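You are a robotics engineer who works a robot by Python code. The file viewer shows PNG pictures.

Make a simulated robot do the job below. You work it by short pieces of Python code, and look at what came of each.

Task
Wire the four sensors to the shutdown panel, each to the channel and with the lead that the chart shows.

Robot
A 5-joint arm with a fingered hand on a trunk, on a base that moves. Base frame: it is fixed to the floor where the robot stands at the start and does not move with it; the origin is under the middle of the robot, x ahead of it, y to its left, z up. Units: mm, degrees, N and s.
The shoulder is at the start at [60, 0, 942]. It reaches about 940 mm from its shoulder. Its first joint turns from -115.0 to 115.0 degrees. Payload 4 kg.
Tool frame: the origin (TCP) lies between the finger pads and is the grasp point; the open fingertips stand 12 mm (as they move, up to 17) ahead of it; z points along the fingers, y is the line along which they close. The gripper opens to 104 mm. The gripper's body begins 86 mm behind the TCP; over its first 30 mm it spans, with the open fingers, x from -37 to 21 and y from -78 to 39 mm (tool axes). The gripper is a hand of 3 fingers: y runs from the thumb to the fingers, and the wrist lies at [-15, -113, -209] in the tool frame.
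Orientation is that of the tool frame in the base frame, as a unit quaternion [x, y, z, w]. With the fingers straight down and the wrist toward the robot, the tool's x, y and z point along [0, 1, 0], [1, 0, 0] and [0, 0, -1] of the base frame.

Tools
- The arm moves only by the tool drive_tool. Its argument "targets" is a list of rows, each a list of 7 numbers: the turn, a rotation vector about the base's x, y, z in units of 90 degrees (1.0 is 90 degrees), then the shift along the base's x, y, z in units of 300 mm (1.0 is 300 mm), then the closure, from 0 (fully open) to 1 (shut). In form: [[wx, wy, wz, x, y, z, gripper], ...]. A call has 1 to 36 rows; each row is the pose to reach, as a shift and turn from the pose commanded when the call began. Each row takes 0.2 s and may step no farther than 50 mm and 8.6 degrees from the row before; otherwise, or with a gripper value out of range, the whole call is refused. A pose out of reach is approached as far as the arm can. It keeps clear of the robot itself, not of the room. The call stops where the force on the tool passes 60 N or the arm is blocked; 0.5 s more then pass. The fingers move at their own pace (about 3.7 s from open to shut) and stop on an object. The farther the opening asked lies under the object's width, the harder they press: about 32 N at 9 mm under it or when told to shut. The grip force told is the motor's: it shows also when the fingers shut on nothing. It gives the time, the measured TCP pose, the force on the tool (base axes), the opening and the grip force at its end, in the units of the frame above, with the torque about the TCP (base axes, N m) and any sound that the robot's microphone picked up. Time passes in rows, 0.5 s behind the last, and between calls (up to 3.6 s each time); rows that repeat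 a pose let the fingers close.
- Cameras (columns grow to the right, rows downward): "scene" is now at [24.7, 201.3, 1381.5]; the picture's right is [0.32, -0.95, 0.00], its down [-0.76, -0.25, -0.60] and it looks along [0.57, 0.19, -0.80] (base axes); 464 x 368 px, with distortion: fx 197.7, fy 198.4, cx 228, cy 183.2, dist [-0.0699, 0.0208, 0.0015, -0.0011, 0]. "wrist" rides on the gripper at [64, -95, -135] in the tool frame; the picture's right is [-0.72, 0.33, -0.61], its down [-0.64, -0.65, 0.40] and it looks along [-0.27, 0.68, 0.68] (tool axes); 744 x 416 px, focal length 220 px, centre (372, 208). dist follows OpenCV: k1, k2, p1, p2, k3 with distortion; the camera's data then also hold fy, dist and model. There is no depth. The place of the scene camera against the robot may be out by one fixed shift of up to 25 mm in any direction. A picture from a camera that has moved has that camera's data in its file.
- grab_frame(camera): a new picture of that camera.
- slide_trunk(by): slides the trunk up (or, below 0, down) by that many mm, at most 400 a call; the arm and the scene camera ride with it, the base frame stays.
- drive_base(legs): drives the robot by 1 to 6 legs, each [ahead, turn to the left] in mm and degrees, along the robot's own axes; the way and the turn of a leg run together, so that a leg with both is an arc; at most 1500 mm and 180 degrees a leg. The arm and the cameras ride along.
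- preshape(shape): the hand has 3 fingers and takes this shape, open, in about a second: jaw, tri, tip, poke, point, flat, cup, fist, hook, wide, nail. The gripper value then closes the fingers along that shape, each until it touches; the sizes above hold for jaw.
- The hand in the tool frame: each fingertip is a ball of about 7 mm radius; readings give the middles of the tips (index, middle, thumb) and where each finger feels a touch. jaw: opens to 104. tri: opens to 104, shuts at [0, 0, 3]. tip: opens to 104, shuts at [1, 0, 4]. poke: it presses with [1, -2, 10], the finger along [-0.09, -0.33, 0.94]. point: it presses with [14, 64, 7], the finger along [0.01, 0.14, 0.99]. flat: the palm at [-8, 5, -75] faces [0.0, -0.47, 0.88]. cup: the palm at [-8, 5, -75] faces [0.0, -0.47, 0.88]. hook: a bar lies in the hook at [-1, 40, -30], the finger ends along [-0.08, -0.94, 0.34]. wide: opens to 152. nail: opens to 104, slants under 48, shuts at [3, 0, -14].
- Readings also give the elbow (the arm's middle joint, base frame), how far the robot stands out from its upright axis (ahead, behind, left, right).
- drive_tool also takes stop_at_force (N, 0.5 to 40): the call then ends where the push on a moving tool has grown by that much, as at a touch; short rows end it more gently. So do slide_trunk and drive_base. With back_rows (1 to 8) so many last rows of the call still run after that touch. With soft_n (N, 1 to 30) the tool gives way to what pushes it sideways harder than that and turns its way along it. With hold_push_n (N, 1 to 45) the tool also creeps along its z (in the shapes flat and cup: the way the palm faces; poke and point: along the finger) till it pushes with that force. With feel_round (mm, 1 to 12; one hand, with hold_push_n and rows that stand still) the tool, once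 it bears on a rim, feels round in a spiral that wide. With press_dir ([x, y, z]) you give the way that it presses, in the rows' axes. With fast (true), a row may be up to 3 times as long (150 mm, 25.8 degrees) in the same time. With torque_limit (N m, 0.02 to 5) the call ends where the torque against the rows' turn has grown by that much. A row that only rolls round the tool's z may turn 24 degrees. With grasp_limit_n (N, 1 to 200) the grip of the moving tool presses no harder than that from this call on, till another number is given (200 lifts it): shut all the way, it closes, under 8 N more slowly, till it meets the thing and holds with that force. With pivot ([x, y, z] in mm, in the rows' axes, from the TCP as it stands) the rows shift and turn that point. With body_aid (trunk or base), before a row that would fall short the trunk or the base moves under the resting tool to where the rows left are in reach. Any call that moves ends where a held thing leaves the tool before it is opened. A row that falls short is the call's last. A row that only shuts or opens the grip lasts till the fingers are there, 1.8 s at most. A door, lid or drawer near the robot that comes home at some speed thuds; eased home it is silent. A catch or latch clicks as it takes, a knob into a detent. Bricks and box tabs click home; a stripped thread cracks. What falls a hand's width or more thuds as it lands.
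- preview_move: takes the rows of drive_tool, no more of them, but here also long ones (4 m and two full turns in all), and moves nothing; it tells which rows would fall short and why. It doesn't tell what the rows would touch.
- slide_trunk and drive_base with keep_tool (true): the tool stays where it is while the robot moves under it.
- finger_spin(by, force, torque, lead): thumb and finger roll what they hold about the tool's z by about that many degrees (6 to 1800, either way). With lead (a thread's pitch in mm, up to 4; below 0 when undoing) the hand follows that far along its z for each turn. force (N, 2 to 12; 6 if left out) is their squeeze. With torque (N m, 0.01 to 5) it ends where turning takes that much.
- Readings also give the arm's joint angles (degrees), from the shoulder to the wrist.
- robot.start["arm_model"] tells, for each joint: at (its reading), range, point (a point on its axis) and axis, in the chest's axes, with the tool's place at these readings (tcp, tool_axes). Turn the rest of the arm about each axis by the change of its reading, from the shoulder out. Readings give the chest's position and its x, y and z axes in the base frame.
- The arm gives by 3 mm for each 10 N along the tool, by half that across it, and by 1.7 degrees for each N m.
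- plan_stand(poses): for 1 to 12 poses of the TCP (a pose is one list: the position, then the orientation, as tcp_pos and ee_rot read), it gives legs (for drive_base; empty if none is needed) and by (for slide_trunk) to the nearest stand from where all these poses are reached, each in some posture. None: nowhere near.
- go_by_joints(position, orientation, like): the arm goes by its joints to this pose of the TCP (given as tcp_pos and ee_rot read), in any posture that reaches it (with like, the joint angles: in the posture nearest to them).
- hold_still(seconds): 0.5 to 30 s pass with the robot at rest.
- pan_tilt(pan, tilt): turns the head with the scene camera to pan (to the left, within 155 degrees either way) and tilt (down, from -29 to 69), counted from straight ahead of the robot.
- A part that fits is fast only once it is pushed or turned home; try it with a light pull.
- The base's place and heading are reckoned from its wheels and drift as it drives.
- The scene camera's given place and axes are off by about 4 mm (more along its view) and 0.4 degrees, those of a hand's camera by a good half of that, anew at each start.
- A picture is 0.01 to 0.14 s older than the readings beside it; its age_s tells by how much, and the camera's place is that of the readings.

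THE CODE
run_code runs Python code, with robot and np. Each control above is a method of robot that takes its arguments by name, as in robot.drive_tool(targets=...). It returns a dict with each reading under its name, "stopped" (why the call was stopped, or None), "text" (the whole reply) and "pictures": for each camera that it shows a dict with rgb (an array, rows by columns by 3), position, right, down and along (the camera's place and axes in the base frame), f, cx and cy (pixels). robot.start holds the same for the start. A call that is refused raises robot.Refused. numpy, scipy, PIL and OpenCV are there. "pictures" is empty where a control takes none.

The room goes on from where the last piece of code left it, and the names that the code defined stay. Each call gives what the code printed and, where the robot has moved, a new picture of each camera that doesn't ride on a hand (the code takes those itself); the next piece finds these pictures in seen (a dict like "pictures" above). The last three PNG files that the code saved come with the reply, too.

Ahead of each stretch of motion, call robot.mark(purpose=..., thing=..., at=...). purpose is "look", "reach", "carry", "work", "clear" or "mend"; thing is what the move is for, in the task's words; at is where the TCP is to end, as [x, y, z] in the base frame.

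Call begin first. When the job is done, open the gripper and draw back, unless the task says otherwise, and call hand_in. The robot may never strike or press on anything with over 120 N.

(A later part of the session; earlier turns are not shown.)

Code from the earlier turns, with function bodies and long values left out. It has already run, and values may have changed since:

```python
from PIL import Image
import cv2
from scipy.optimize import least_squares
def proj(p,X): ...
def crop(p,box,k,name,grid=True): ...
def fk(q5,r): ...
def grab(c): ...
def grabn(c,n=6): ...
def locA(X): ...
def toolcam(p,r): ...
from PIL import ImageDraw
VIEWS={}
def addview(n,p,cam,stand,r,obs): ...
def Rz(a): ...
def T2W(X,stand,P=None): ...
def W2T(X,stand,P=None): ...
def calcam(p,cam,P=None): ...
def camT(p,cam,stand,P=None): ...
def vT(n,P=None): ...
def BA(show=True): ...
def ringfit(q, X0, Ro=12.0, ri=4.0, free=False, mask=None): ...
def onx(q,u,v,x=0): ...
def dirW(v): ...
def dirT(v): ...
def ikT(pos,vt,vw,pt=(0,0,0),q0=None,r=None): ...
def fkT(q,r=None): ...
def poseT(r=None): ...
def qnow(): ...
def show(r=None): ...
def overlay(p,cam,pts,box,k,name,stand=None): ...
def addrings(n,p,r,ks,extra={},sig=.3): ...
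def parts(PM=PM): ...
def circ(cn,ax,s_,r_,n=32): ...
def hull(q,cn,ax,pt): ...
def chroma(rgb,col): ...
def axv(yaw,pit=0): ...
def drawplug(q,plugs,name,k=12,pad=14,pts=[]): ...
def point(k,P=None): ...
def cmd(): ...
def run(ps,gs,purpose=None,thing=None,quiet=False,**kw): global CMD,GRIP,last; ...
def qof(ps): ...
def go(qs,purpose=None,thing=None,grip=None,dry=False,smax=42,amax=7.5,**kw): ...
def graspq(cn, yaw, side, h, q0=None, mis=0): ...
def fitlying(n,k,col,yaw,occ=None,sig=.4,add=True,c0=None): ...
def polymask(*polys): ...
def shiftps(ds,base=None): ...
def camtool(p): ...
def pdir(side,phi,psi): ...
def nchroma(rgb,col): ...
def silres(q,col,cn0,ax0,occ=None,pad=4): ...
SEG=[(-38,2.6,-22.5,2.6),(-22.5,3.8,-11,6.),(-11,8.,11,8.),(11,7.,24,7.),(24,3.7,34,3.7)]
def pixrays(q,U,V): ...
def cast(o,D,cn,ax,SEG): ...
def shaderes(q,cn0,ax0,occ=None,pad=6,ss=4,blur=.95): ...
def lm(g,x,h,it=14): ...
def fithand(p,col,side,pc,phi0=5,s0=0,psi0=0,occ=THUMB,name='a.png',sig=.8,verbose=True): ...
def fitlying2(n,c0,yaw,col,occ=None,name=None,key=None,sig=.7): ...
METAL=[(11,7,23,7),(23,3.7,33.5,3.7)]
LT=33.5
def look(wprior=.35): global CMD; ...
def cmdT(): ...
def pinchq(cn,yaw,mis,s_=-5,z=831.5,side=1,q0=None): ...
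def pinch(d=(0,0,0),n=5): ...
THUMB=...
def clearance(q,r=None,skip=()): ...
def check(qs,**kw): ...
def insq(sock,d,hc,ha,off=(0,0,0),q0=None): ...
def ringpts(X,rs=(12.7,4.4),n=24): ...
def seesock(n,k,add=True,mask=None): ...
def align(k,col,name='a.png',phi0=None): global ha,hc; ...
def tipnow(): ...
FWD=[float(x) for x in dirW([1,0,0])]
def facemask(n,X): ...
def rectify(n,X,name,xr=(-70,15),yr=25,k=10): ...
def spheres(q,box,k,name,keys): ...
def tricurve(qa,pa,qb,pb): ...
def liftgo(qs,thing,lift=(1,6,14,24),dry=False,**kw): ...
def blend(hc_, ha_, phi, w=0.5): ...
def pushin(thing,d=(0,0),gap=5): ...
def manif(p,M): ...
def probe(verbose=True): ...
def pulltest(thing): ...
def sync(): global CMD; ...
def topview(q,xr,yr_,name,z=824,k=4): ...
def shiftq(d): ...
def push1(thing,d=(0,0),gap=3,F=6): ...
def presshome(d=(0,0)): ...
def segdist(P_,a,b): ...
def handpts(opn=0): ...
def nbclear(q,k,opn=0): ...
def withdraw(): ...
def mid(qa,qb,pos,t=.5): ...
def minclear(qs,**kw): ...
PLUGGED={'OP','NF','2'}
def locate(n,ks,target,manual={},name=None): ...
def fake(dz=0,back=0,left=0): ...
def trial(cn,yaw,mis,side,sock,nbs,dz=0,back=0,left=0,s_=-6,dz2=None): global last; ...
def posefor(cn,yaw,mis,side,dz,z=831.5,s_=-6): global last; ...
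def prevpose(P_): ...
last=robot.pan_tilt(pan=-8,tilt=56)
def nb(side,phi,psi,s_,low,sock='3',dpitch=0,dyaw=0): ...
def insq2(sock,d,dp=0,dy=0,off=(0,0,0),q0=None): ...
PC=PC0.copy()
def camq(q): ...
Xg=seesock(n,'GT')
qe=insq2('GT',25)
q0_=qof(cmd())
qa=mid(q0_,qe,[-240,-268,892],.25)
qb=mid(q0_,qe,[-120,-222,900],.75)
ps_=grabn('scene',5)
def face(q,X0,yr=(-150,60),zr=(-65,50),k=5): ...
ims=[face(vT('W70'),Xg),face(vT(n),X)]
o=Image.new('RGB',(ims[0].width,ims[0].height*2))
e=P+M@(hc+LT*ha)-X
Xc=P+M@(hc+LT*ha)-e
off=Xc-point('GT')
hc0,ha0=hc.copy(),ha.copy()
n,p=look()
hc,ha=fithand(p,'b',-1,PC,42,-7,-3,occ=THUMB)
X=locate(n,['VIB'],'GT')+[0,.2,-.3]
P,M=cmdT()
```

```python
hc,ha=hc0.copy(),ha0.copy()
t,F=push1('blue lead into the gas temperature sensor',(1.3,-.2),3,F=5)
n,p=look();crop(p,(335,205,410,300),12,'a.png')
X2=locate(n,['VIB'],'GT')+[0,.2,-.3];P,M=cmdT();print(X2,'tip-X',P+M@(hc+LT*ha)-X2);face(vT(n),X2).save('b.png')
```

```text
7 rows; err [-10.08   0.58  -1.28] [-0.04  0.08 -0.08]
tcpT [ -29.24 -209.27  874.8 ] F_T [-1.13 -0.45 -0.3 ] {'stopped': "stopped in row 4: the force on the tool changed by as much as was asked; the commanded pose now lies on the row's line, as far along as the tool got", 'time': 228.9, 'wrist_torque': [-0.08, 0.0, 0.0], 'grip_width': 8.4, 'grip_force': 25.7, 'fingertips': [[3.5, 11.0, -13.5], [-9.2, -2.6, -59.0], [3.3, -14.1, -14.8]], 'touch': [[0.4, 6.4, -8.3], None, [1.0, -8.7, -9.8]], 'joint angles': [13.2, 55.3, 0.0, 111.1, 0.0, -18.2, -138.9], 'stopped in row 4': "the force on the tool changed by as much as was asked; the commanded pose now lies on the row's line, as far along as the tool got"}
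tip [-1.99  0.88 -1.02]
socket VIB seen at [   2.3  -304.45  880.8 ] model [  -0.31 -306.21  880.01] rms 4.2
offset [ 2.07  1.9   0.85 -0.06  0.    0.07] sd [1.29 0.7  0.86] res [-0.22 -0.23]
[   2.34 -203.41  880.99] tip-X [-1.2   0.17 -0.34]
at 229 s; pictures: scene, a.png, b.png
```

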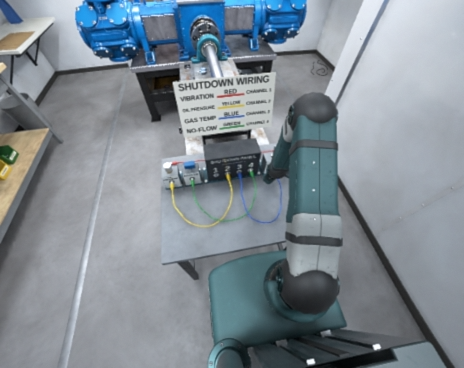

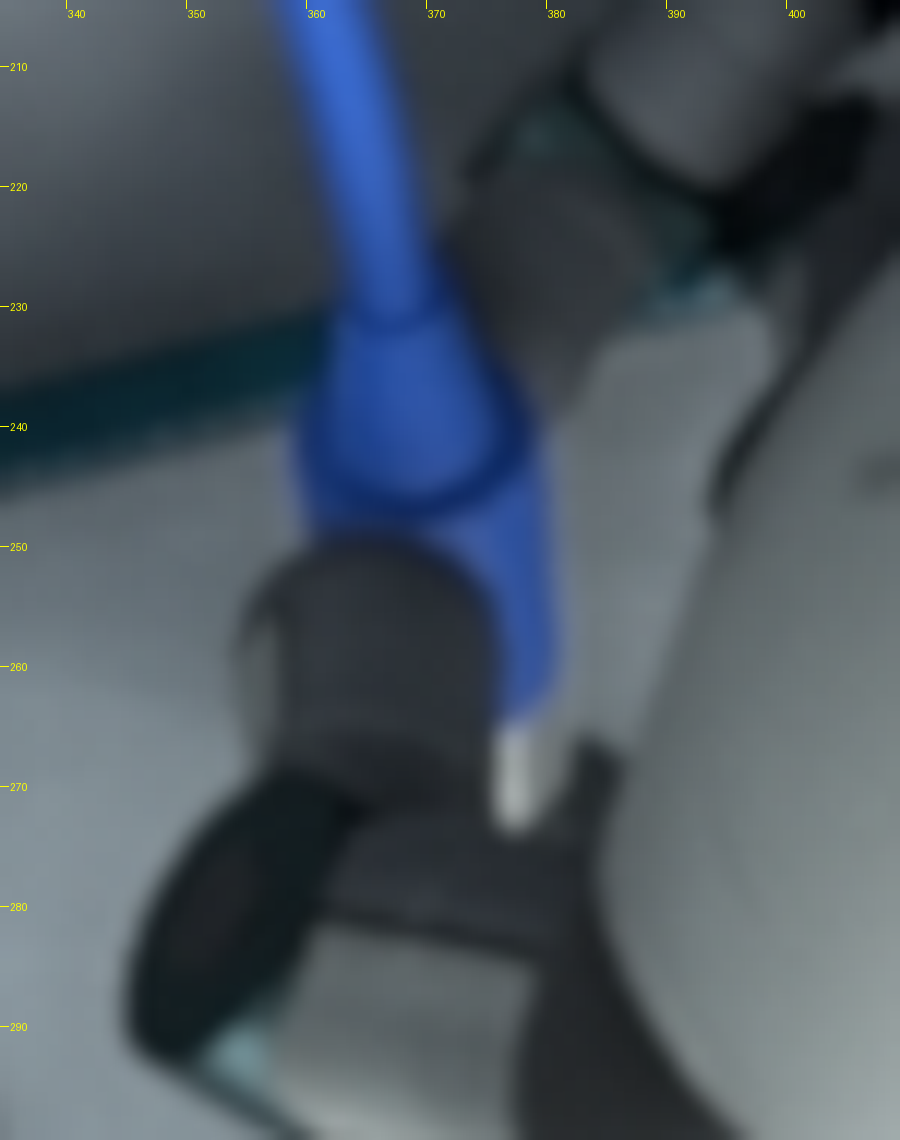

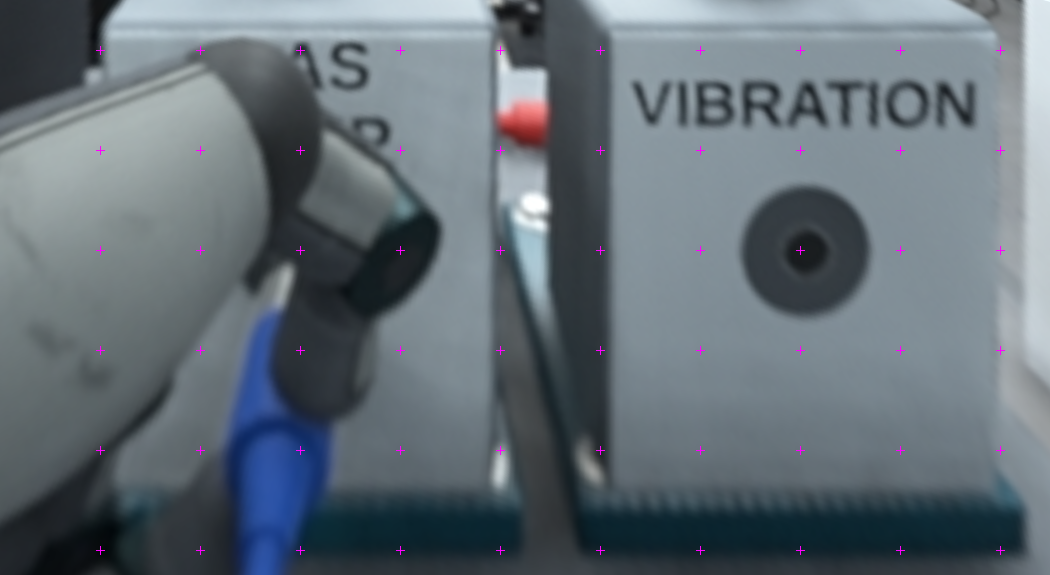

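```python
print(parts(),METAL,SEG)
p=grabn('wrist',16);qt=camtool(p)
def circ(c_,a_,s_,r_,n_=360):
    u=np.cross(a_,[0,1,0]);u/=np.linalg.norm(u);v=np.cross(a_,u);t=np.linspace(0,2*np.pi,n_,endpoint=False)
    return c_+s_*a_+r_*(np.outer(np.cos(t),u)+np.outer(np.sin(t),v))
def drawrims(q,c_,a_,name,box=(350,220,395,285),k=16,gam=.7):
    q2=dict(q);q2['rgb']=(255*np.clip(q['rgb']/190.,0,1)**gam).astype(np.uint8)
    im=crop(q2,box,k,name);im0=im.copy();d=ImageDraw.Draw(im)
    for s_,r_ in((-22.5,3.4),(-11,8),(11,8),(23,7.3),(33.5,3.6)):
        for x,y in (proj(q,circ(c_,a_,s_,r_,60))-box[:2]+.5)*k:d.ellipse([x-1,y-1,x+1,y+1],fill='magenta')
    o=Image.new('RGB',(im.width*2,im.height));o.paste(im0,(0,0));o.paste(im,(im.width,0));o.save(name)
drawrims(qt,hc,ha,'a.png')
```

```text
[(-22.5, 3.8, -11.0, 6.0), (-11.0, 8.0, 11.0, 8.0)] [(11, 7, 23, 7), (23, 3.7, 33.5, 3.7)] [(-38, 2.6, -22.5, 2.6), (-22.5, 3.8, -11, 6.0), (-11, 8.0, 11, 8.0), (11, 7, 23, 7), (23, 3.7, 33.5, 3.7)]
at 229 s; pictures: a.png
```

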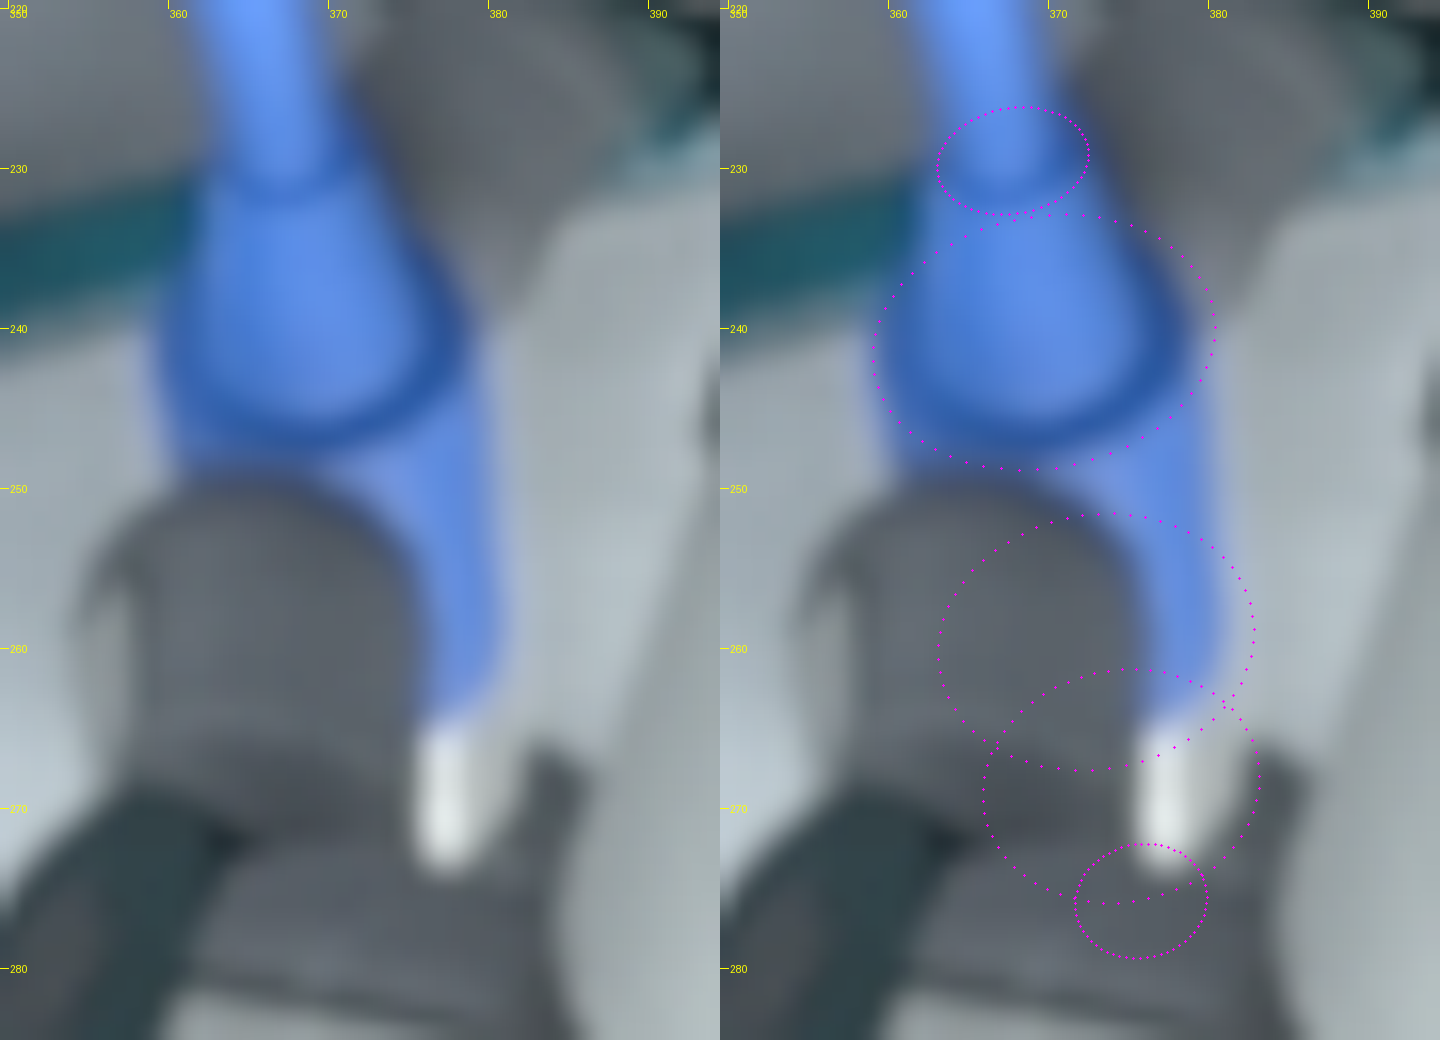

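```python
def rimfit(q,E,h0,a0,pc=PC,extra=None):
    side=int(np.sign(a0[0]))
    def f(x):
        a_=pdir(side,x[3],x[4]);e=[]
        for (s_,r_),pts in E.items():
            uv=proj(q,circ(x[:3],a_,s_,r_,720));cen=uv.mean(0)
            for pt in pts:
                d_=np.linalg.norm(uv-pt,axis=1);i=d_.argmin();tg=uv[(i+1)%720]-uv[i-1];nn=np.array([tg[1],-tg[0]])/np.linalg.norm(tg);e.append(nn@(pt-uv[i])/.4)
        d_=pc-x[:3];e+=list((d_-a_*(d_@a_))/1.2)
        if extra:e+=list(extra(x[:3],a_))
        return np.array(e)
    o=least_squares(f,np.r_[h0,np.degrees(np.arctan2(a0[2],abs(a0[0]))),np.degrees(np.arcsin(a0[1]))],diff_step=None,x_scale=1.)
    print(o.x,np.sqrt(np.diag(np.linalg.pinv(o.jac.T@o.jac))),np.round(o.fun,1));return o.x[:3],pdir(side,*o.x[3:])
E={(-22.5,3.8):[(362.2,229.5),(367,232.6),(371.8,228.5)],(-11,8):[(358.6,241),(370,248.2),(376,246),(380,240.5)],(11,8):[(376.8,265.4),(380,263),(381.5,258.5)],(23,7):[(377,273.7),(380.5,271.3),(382,267.5)]}
for ex in(None,lambda h,a:[((P+M@(h+LT*a)-X2)[0]+.2)/1.]):
    h_,a_=rimfit(qt,E,hc,ha,extra=ex);print('tip-X',P+M@(h_+LT*a_)-X2,M@a_*57.3)
drawrims(qt,h_,a_,'a.png')
for uv in((383.5,265.8),(385.8,267.2)):print(np.linalg.norm(onx(vT(n),*uv,X2[0])-X2),onx(vT(n),*uv,X2[0])-X2)
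```

```text
[-1.89 -0.65 -8.27 42.38 -2.44] [0.68 0.84 1.21 0.45 0.76] [-0.8 -0.5 -1.8 -0.7  0.1  0.5  0.9 -0.2 -0.1 -1.2 -0.2  0.4  0.3 -0.3 -0.3 -0.4]
tip-X [-1.9  -0.45 -1.3 ] [57.3   0.08 -0.23]
[-2.47  0.03 -7.25 42.19 -2.71] [0.42 0.54 0.74 0.41 0.7 ] [-0.7 -0.8 -1.6 -0.4  0.1  0.4  1.  -0.3 -0.1 -1.1 -0.3  0.3  0.3 -0.5 -0.9 -0.6 -0.6]
tip-X [-0.83 -0.34 -1.91] [57.3   0.08  0.1 ]
13.20105800765171 [-0.    9.71 -8.94]
13.139676148483568 [ 0.   11.23 -6.82]
at 229 s; pictures: a.png
```

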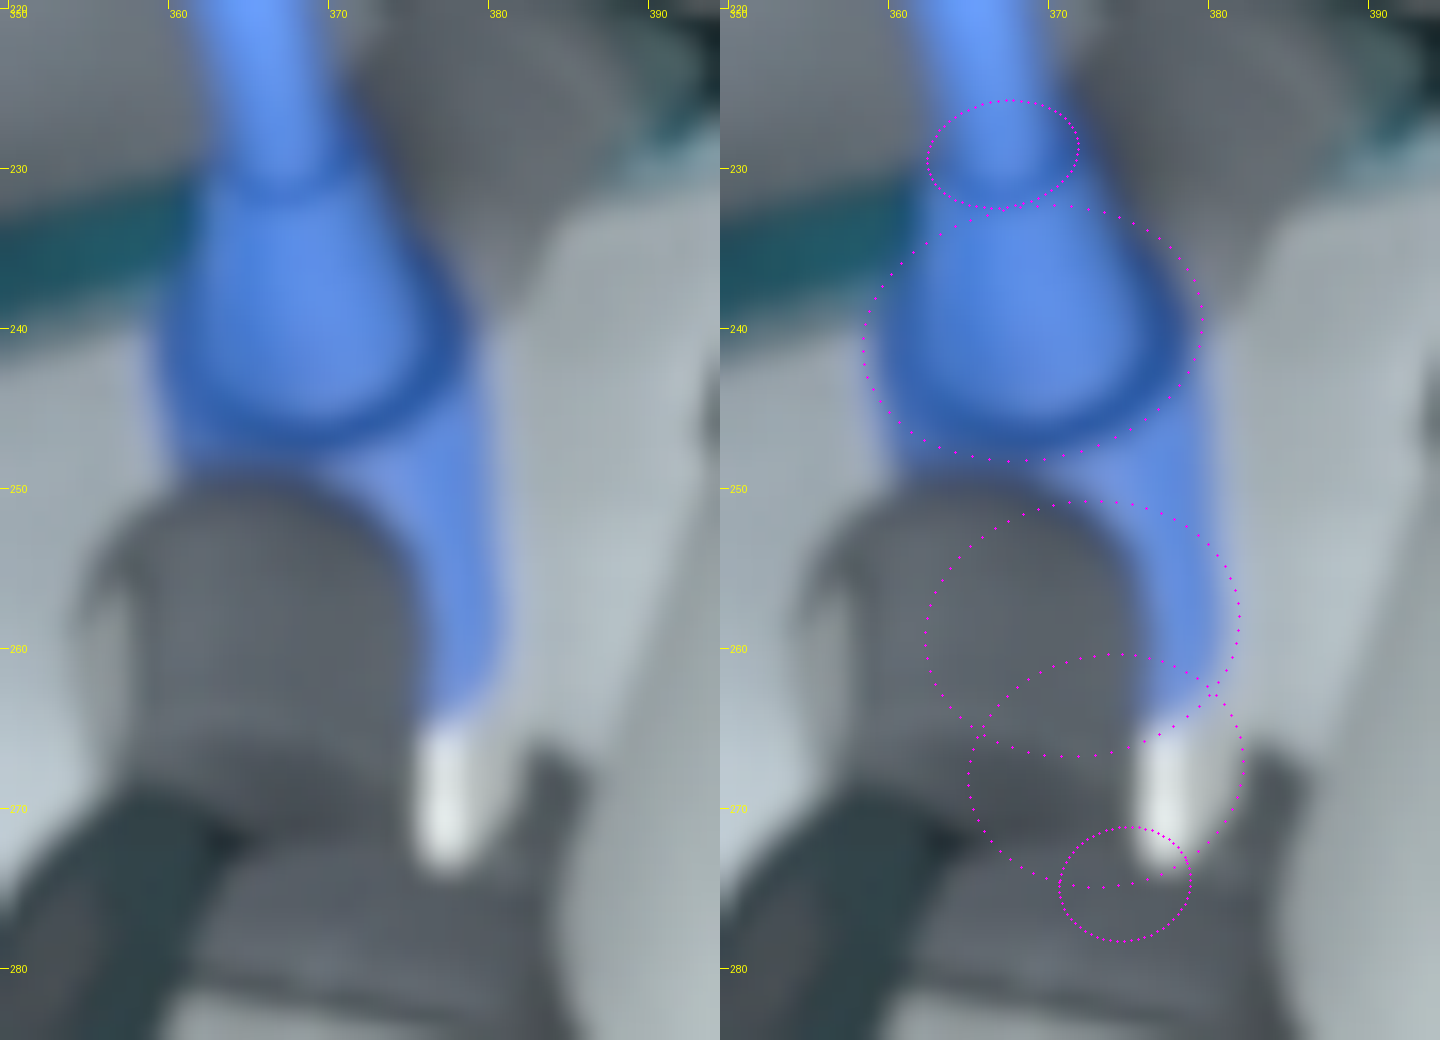

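```python
hc,ha=h_,a_;P,M=cmdT();e=P+M@(hc+LT*ha)-X2
sync();P,M=cmdT();X=X2.copy()
run(shiftps([[0,.2,1.2]]+[[0,.4,2.3]]*5),1.0,'work','blue lead into the gas temperature sensor',hold_push_n=6,press_dir=FWD)
print(tipnow()-X)
n,p=look();X2=locate(n,['VIB'],'GT')+[0,.2,-.3];P,M=cmdT();print(X2,'tip-X',P+M@(hc+LT*ha)-X2);drawrims(camtool(p),hc,ha,'a.png')
```

```text
edges [-2.96875, 2.84375] centre -0.0625 cmd-measured (T) [array([ 0.76, -1.4 ,  0.19]), array([ 0.21, -1.1 ,  0.7 ]), array([ 0.69, -0.45,  0.78])]
6 rows; err [ 0.2   1.78 -1.06] [-0.1   0.26  0.12]
tcpT [ -28.48 -208.07  876.6 ] F_T [-5.95  1.45 -1.  ] {'stopped': None, 'time': 230.2, 'mean force': [2.45, 5.6, -0.82], 'wrist_torque': [0.01, 0.0, 0.05], 'grip_width': 8.3, 'grip_force': 32.1, 'fingertips': [[3.3, 10.4, -12.9], [-8.9, -1.7, -58.6], [3.3, -14.1, -14.8]], 'touch': [[-0.9, 5.8, -8.1], None, [0.5, -9.0, -9.9]], 'joint angles': [13.1, 55.0, 0.0, 111.0, 0.0, -17.6, -138.8]}
[-0.36  1.22 -0.48]
socket VIB seen at [   1.52 -304.2   880.36] model [  -0.31 -306.21  880.01] rms 3.9
offset [ 1.49  2.07  0.4  -0.03 -0.    0.05] sd [1.27 0.71 0.87] res [-0.2  -0.13]
[   1.76 -203.24  880.54] tip-X [ 0.31  0.47 -0.74]
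at 230 s; pictures: scene, a.png
```

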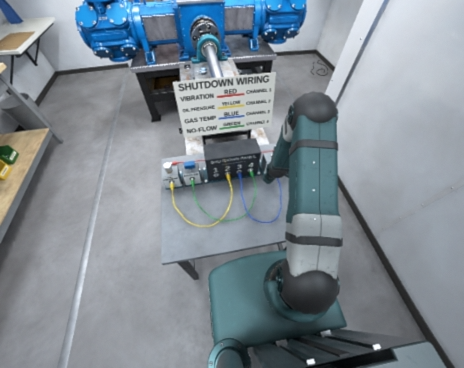

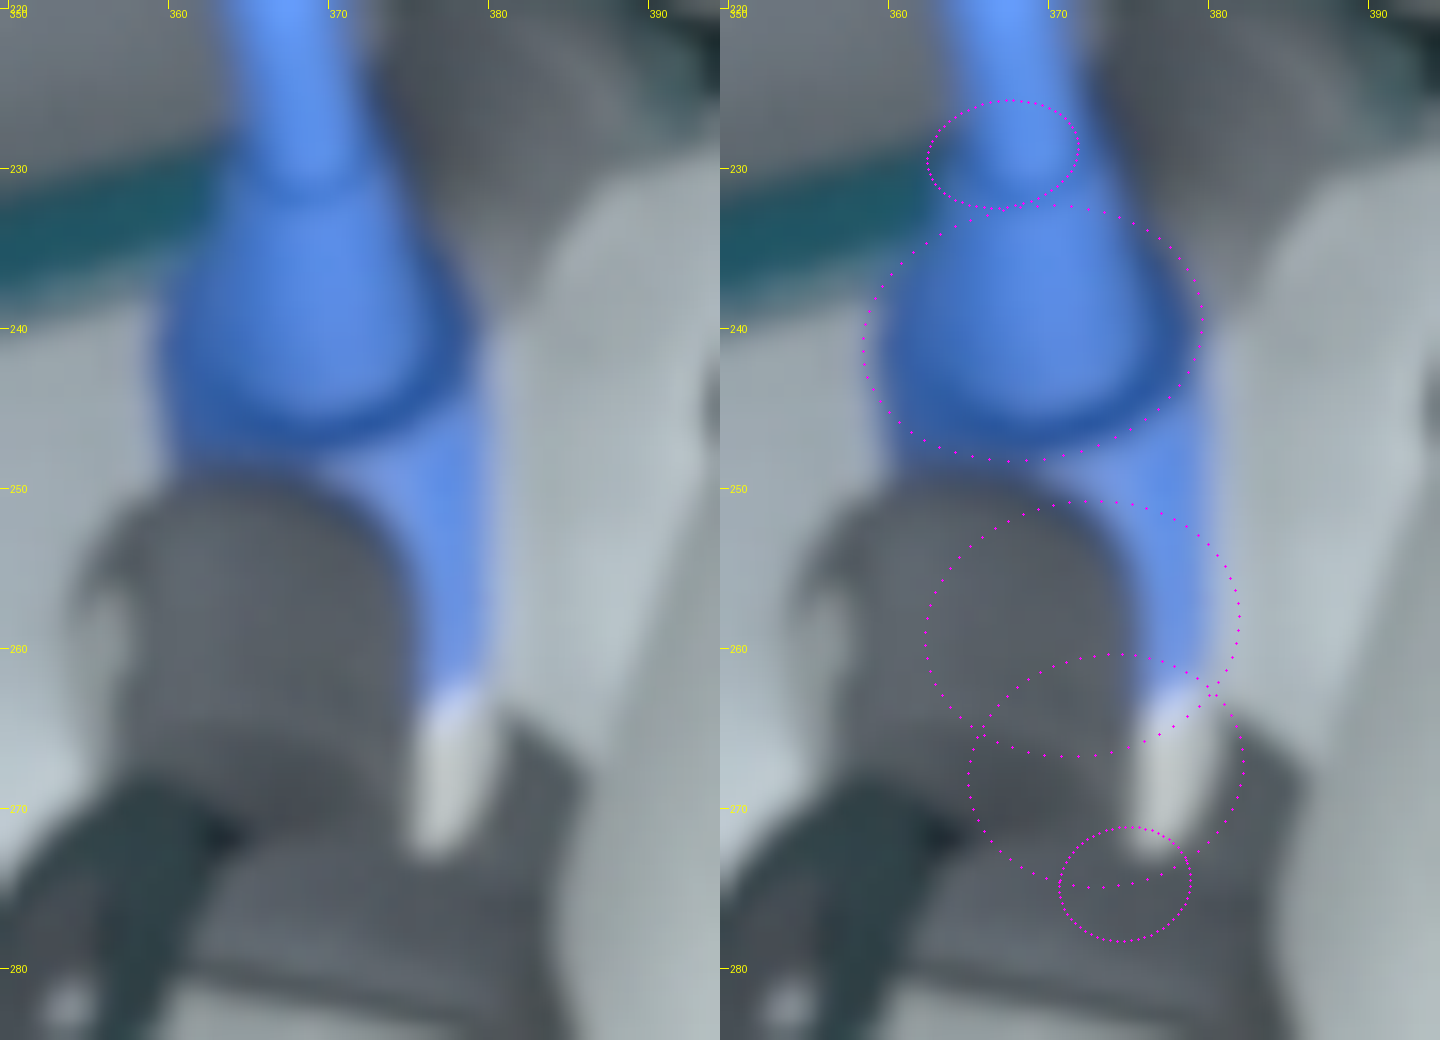

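```python
E={(-22.5,3.8):[(363.7,229.5),(368.5,232.5),(373,228.5)],(-11,8):[(358.6,241),(370,248.2),(376,246),(380.2,240.5)],(11,8):[(376.3,264.2),(379,262),(380.6,258)],(23,7):[(376,273),(379,270.5),(380.6,266)]}
hc,ha=rimfit(camtool(p),E,hc,ha,extra=lambda h,a:[((P+M@(h+LT*a)-X2)[0]-0)/1.]);e=P+M@(hc+LT*ha)-X2;print('tip-X',e,M@ha*57.3)
sync()
run([fk(shiftq(d_),last) for d_ in([-2.5,0,0],[-2.5,-e[1],-e[2]])],1.0,'mend','blue lead into the gas temperature sensor')
n,p=look();X=locate(n,['VIB'],'GT')+[0,.2,-.3];P,M=cmdT();print(X,'tip-X',P+M@(hc+LT*ha)-X);p=grabn('wrist',12);drawrims(camtool(p),hc,ha,'a.png')
```

```text
[-1.76  0.02 -7.63 45.19 -2.46] [0.43 0.56 0.76 0.39 0.67] [-1.7 -0.2 -1.5  0.2  0.8  0.2  0.6 -1.1 -1.  -1.   0.7  0.5  0.9 -0.4 -0.9 -0.5 -0.5]
tip-X [-0.51 -1.08 -1.9 ] [57.22 -2.1  -2.08]
edges [-2.90625, 2.90625] centre 0.0 cmd-measured (T) [array([ 2.53, -0.8 ,  0.56]), array([ 2.22, -1.23,  1.1 ]), array([ 2.29, -1.1 ,  0.93])]
2 rows; err [ 0.31 -0.31 -0.36] [-0.01 -0.3   0.05]
tcpT [ -28.32 -208.34  879.  ] F_T [-0.33 -1.3   0.  ] {'stopped': None, 'time': 231.1, 'wrist_torque': [-0.02, 0.0, -0.03], 'grip_width': 8.4, 'grip_force': 14.5, 'fingertips': [[3.3, 10.4, -12.9], [-8.7, -1.6, -59.2], [3.3, -14.1, -14.8]], 'touch': [[0.2, 6.2, -9.4], None, [1.2, -9.1, -11.0]], 'joint angles': [13.1, 54.5, 0.0, 111.5, 0.0, -17.9, -138.7]}
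socket VIB seen at [   1.82 -303.9   880.42] model [  -0.31 -306.21  880.01] rms 3.9
offset [ 1.73  2.38  0.46 -0.04 -0.    0.06] sd [1.27 0.7  0.88] res [-0.23 -0.15]
[   2.   -202.93  880.61] tip-X [-1.09 -1.14  1.34]
at 231 s; pictures: scene, a.png
```

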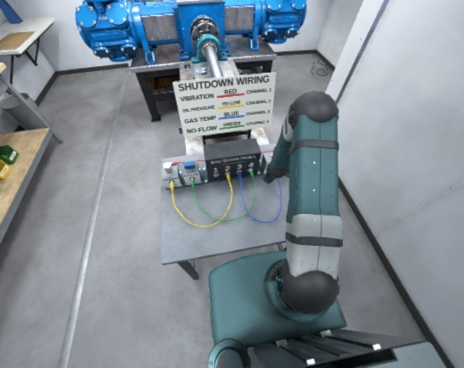

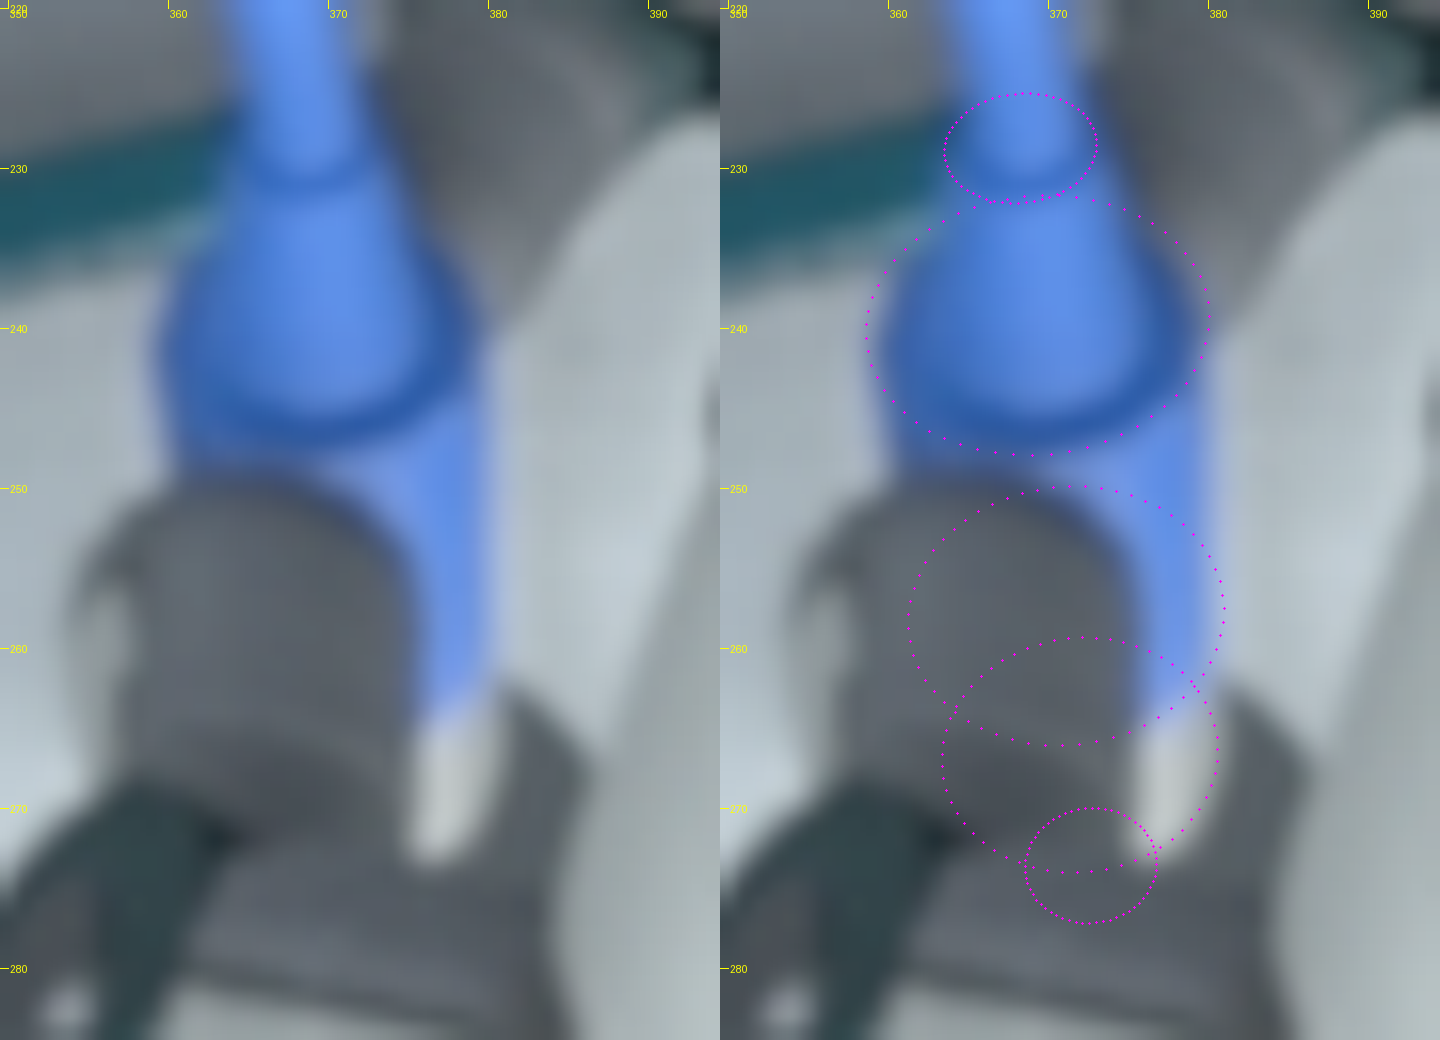

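```python
ps=[fk(shiftq([x,1.,-1.4]),last) for x in(0,.5,1.5,3,4.5,6,7.5,9)]
run(ps,1.0,'work','blue lead into the gas temperature sensor',stop_at_force=6,grasp_limit_n=200)
print(tipnow()-X)
n,p=look();X2=locate(n,['VIB'],'GT')+[0,.2,-.3];P,M=cmdT();print(X2,'tip-X',P+M@(hc+LT*ha)-X2);drawrims(camtool(p),hc,ha,'a.png')
```

```text
8 rows; err [-3.42  0.12 -0.26] [ 0.   -0.01 -0.06]
tcpT [ -23.12 -207.3   877.4 ] F_T [-1.07 -0.24  0.2 ] {'stopped': "stopped in row 8: the force on the tool changed by as much as was asked; the commanded pose now lies on the row's line, as far along as the tool got", 'time': 233.4, 'wrist_torque': [-0.01, 0.0, 0.01], 'grip_width': 7.6, 'grip_force': 31.7, 'fingertips': [[4.3, 9.8, -12.7], [-8.9, -2.0, -58.9], [2.2, -14.7, -13.9]], 'touch': [[0.9, 4.9, -9.1], None, [0.1, -9.8, -9.0]], 'joint angles': [12.8, 55.1, 0.0, 110.2, 0.0, -17.0, -138.4], 'stopped in row 8': "the force on the tool changed by as much as was asked; the commanded pose now lies on the row's line, as far along as the tool got"}
[ 4.5  -0.05 -0.32]
socket VIB seen at [   1.76 -304.84  880.58] model [  -0.31 -306.21  880.01] rms 3.9
offset [ 1.65  1.48  0.63 -0.05  0.    0.06] sd [1.25 0.72 0.88] res [-0.16 -0.18]
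[   1.92 -203.83  880.77] tip-X [ 4.74  0.52 -1.15]
at 233 s; pictures: scene, a.png
```

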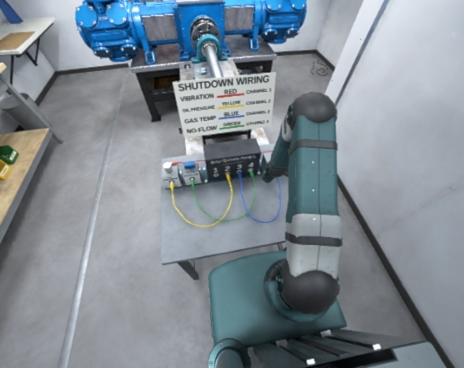

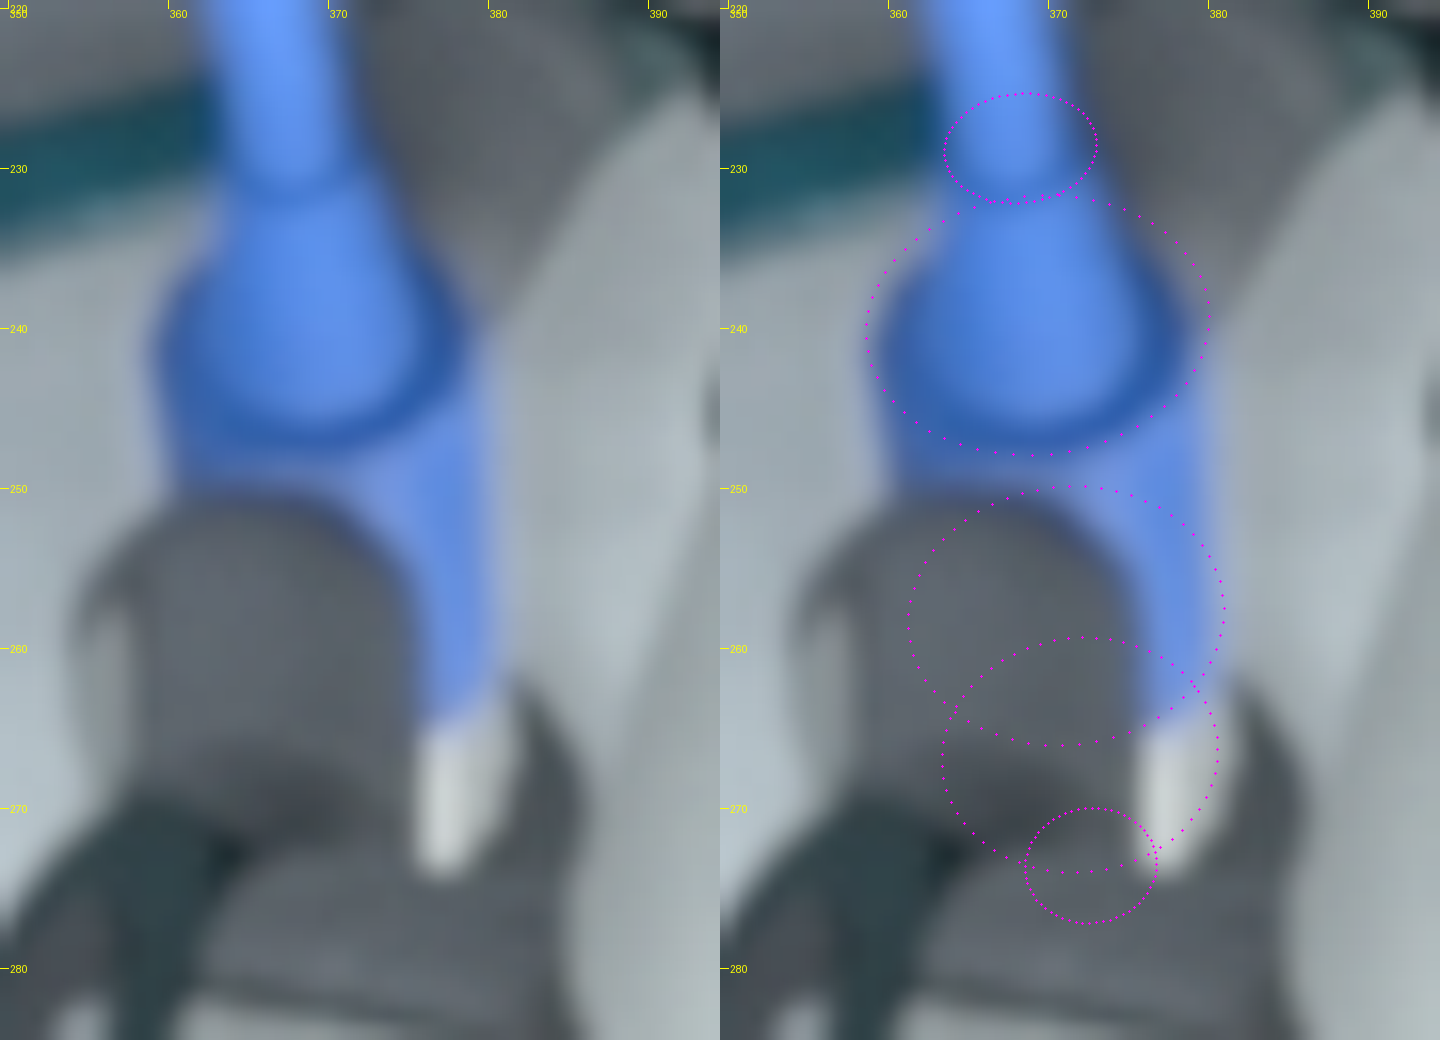

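```python
def presshome(d=(0,0),F=27,n_=8):
    run(shiftps([[0,d[0],d[1]]]*n_),1.0,hold_push_n=F,press_dir=FWD)
    print('tip',tipnow()-X);return 'snap' in str(last.get('heard'))
ok=presshome((-1.,0));print(ok)
n,p=look();drawrims(camtool(p),hc,ha,'a.png')
if ok: print(pulltest('blue lead in the gas temperature sensor'))
```

```text
8 rows; err [11.05  1.58  0.18] [0.37 0.13 0.1 ]
tcpT [ -11.9  -207.06  876.9 ] F_T [-24.32  -3.03   1.  ] {'stopped': None, 'time': 235.3, 'mean force': [2.75, 17.43, -0.16], 'wrist_torque': [-0.1, 0.07, 0.13], 'grip_width': 8.9, 'grip_force': 32.3, 'fingertips': [[3.9, 11.1, -14.0], [-8.9, -2.0, -58.9], [6.1, -14.2, -14.8]], 'touch': [[2.7, 6.2, -9.1], None, [3.3, -8.9, -8.8]], 'joint angles': [12.4, 56.1, 0.0, 107.5, 0.0, -15.0, -138.1], 'heard': 'snap'}
tip [15.71  0.22 -0.84]
True
8 rows; err [-3.44 -1.38  1.56] [-0.43 -0.43 -0.04]
tcpT [ -15.88 -208.56  878.2 ] F_T [ 3.47  1.9  -1.  ] {'stopped': None, 'time': 237.1, 'mean force': [0.63, 0.77, -1.34], 'wrist_torque': [0.03, 0.01, -0.02], 'grip_width': 6.8, 'grip_force': 32.1, 'fingertips': [[4.4, 11.1, -13.3], [-8.9, -2.0, -58.9], [2.8, -13.8, -15.0]], 'touch': [[0.6, 6.5, -8.7], None, [1.3, -7.8, -10.1]], 'joint angles': [12.8, 55.5, 0.0, 109.1, 0.0, -16.6, -138.5]}
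tip [11.72 -1.26  0.62]
True
at 237 s; pictures: scene, a.png, b.png
```

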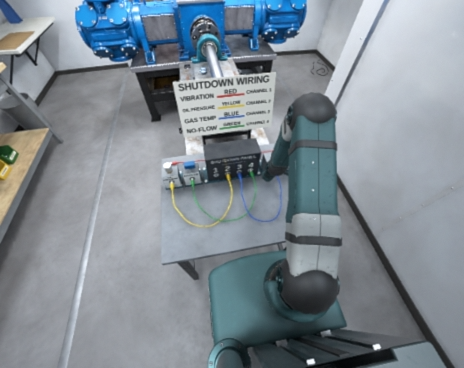

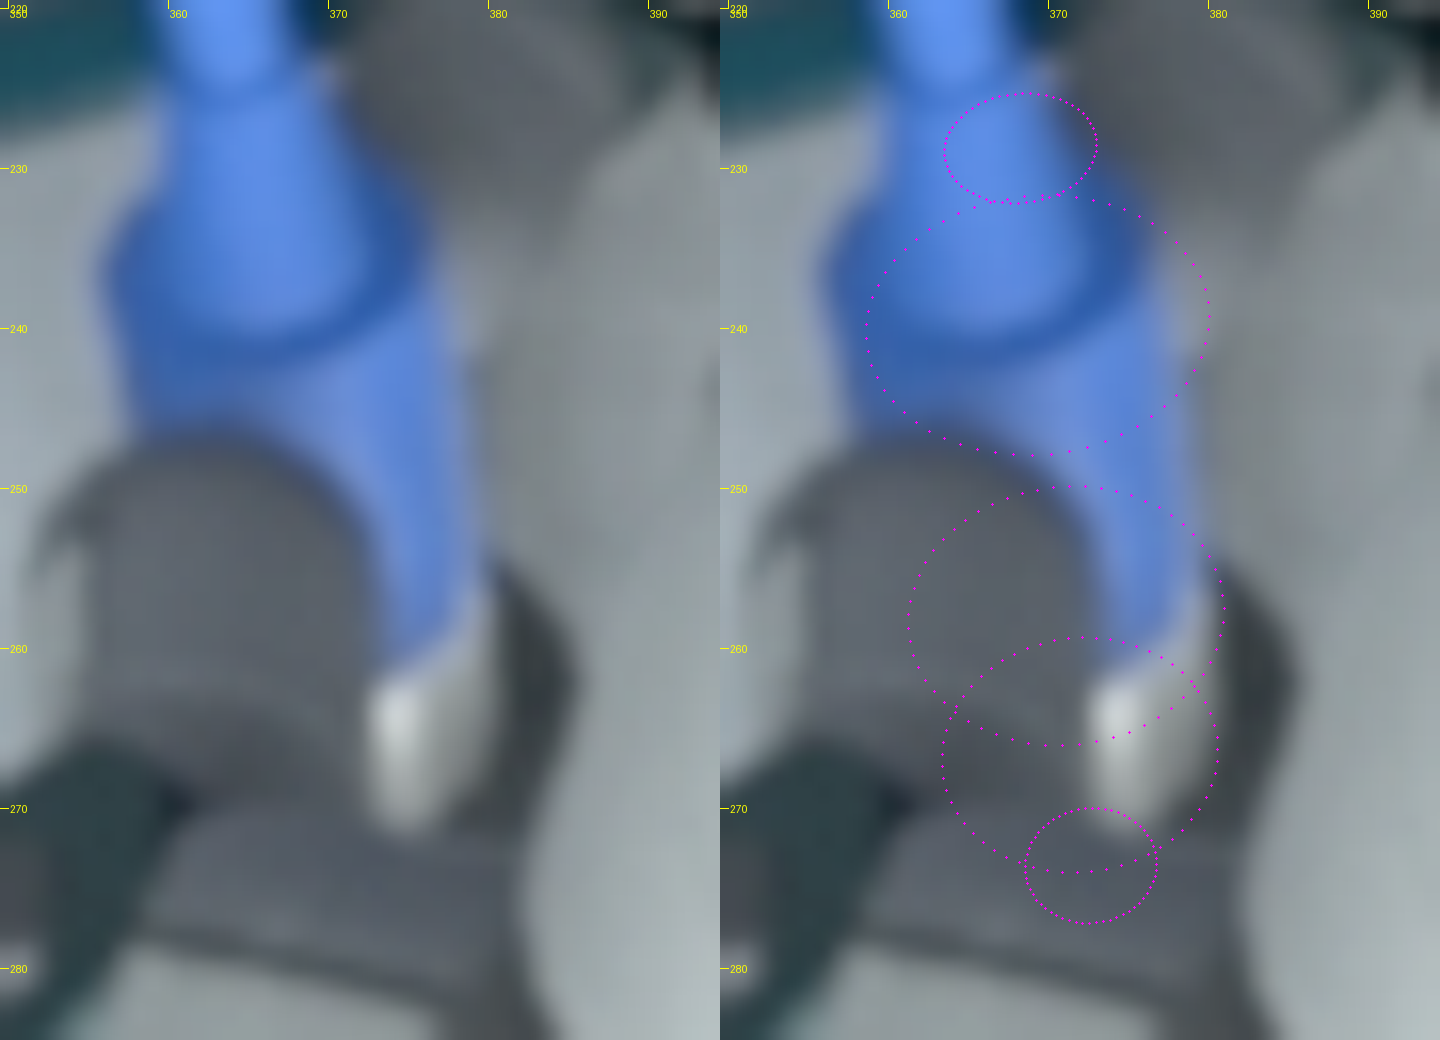

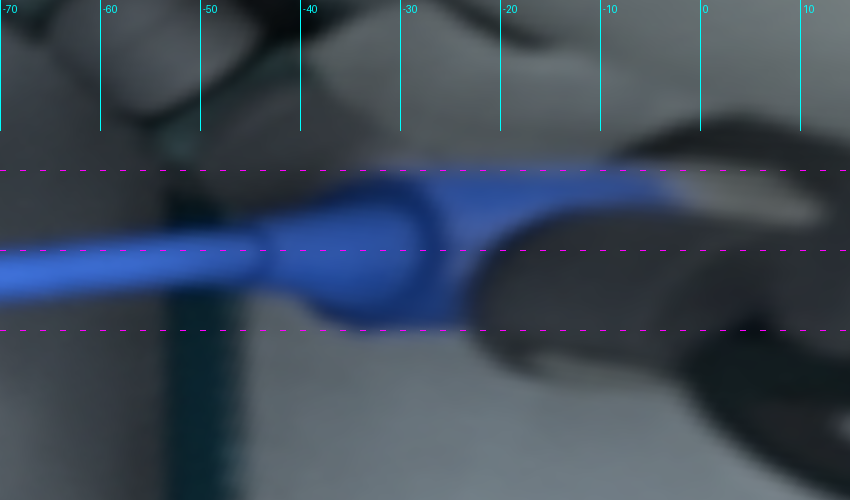

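```python
PLUGGED.add('GT')
pclosed=VIEWS['W63']['p'] if 'W63' in VIEWS else p
run(shiftps([[.7,0,0]]),0.76,'clear','blue lead in the gas temperature sensor')
def nbimg(side,phi,psi,s_,sock,dp,dy,k=3):
    a=pdir(side,phi,psi);h=PC-s_*a
    qi=ikT(point(sock)+[11.5,0,0],a,axv(dy,dp),pt=h+LT*a,q0=[0,50,115,-10,110*side]);cq=camq(qi);cq['rgb']=pclosed['rgb']
    box=(310,120,470,280);im=crop(cq,box,k,'c.png');d=ImageDraw.Draw(im);N=point(str(int(sock)+side))
    for pt in SEG[:4]+[(-55,2.6,-38,2.6)]:
        pp,hh=hull(cq,N+[-23,0,0],np.array([1.,0,0]),pt);d.polygon([tuple(x) for x in (pp[hh.vertices]-np.array(box[:2])+.5)*k],outline='magenta')
    d.text((5,im.height-30),f'{sock} phi{phi} dy{dy} '+str(nbclear(qi,str(int(sock)+side))),fill='yellow');d.text((5,im.height-15),str([(float(a_),c_) for a_,b_,c_ in clearance(qi)[:1]]),fill='yellow');return im
ims=[nbimg(1,35,2.5,-5,'3',.5,-6)]+[nbimg(1,ph,0,-6,'1',0,dy) for ph,dy in((35,-5),(28,-6),(20,-6),(12,-6),(20,0))]
o=Image.new('RGB',(ims[0].width*3,ims[0].height*2))
for i,im in enumerate(ims):o.paste(im,(i%3*im.width,i//3*im.height))
o.save('a.png')
```

```text
1 rows; err [-0.03 -0.32 -0.24] [ 0.12  0.07 -0.14]
tcpT [ -15.78 -208.54  878.1 ] F_T [ 0.12 -0.08 -0.9 ] {'stopped': None, 'time': 238.8, 'wrist_torque': [0.0, -0.02, 0.01], 'grip_width': 26.0, 'grip_force': 0.1, 'fingertips': [[3.1, 20.3, -13.4], [-8.3, -3.6, -47.7], [3.5, -20.6, -15.5]], 'joint angles': [12.8, 55.5, 0.0, 108.9, 0.0, -16.4, -138.4]}
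at 239 s; pictures: scene, c.png, a.png
```

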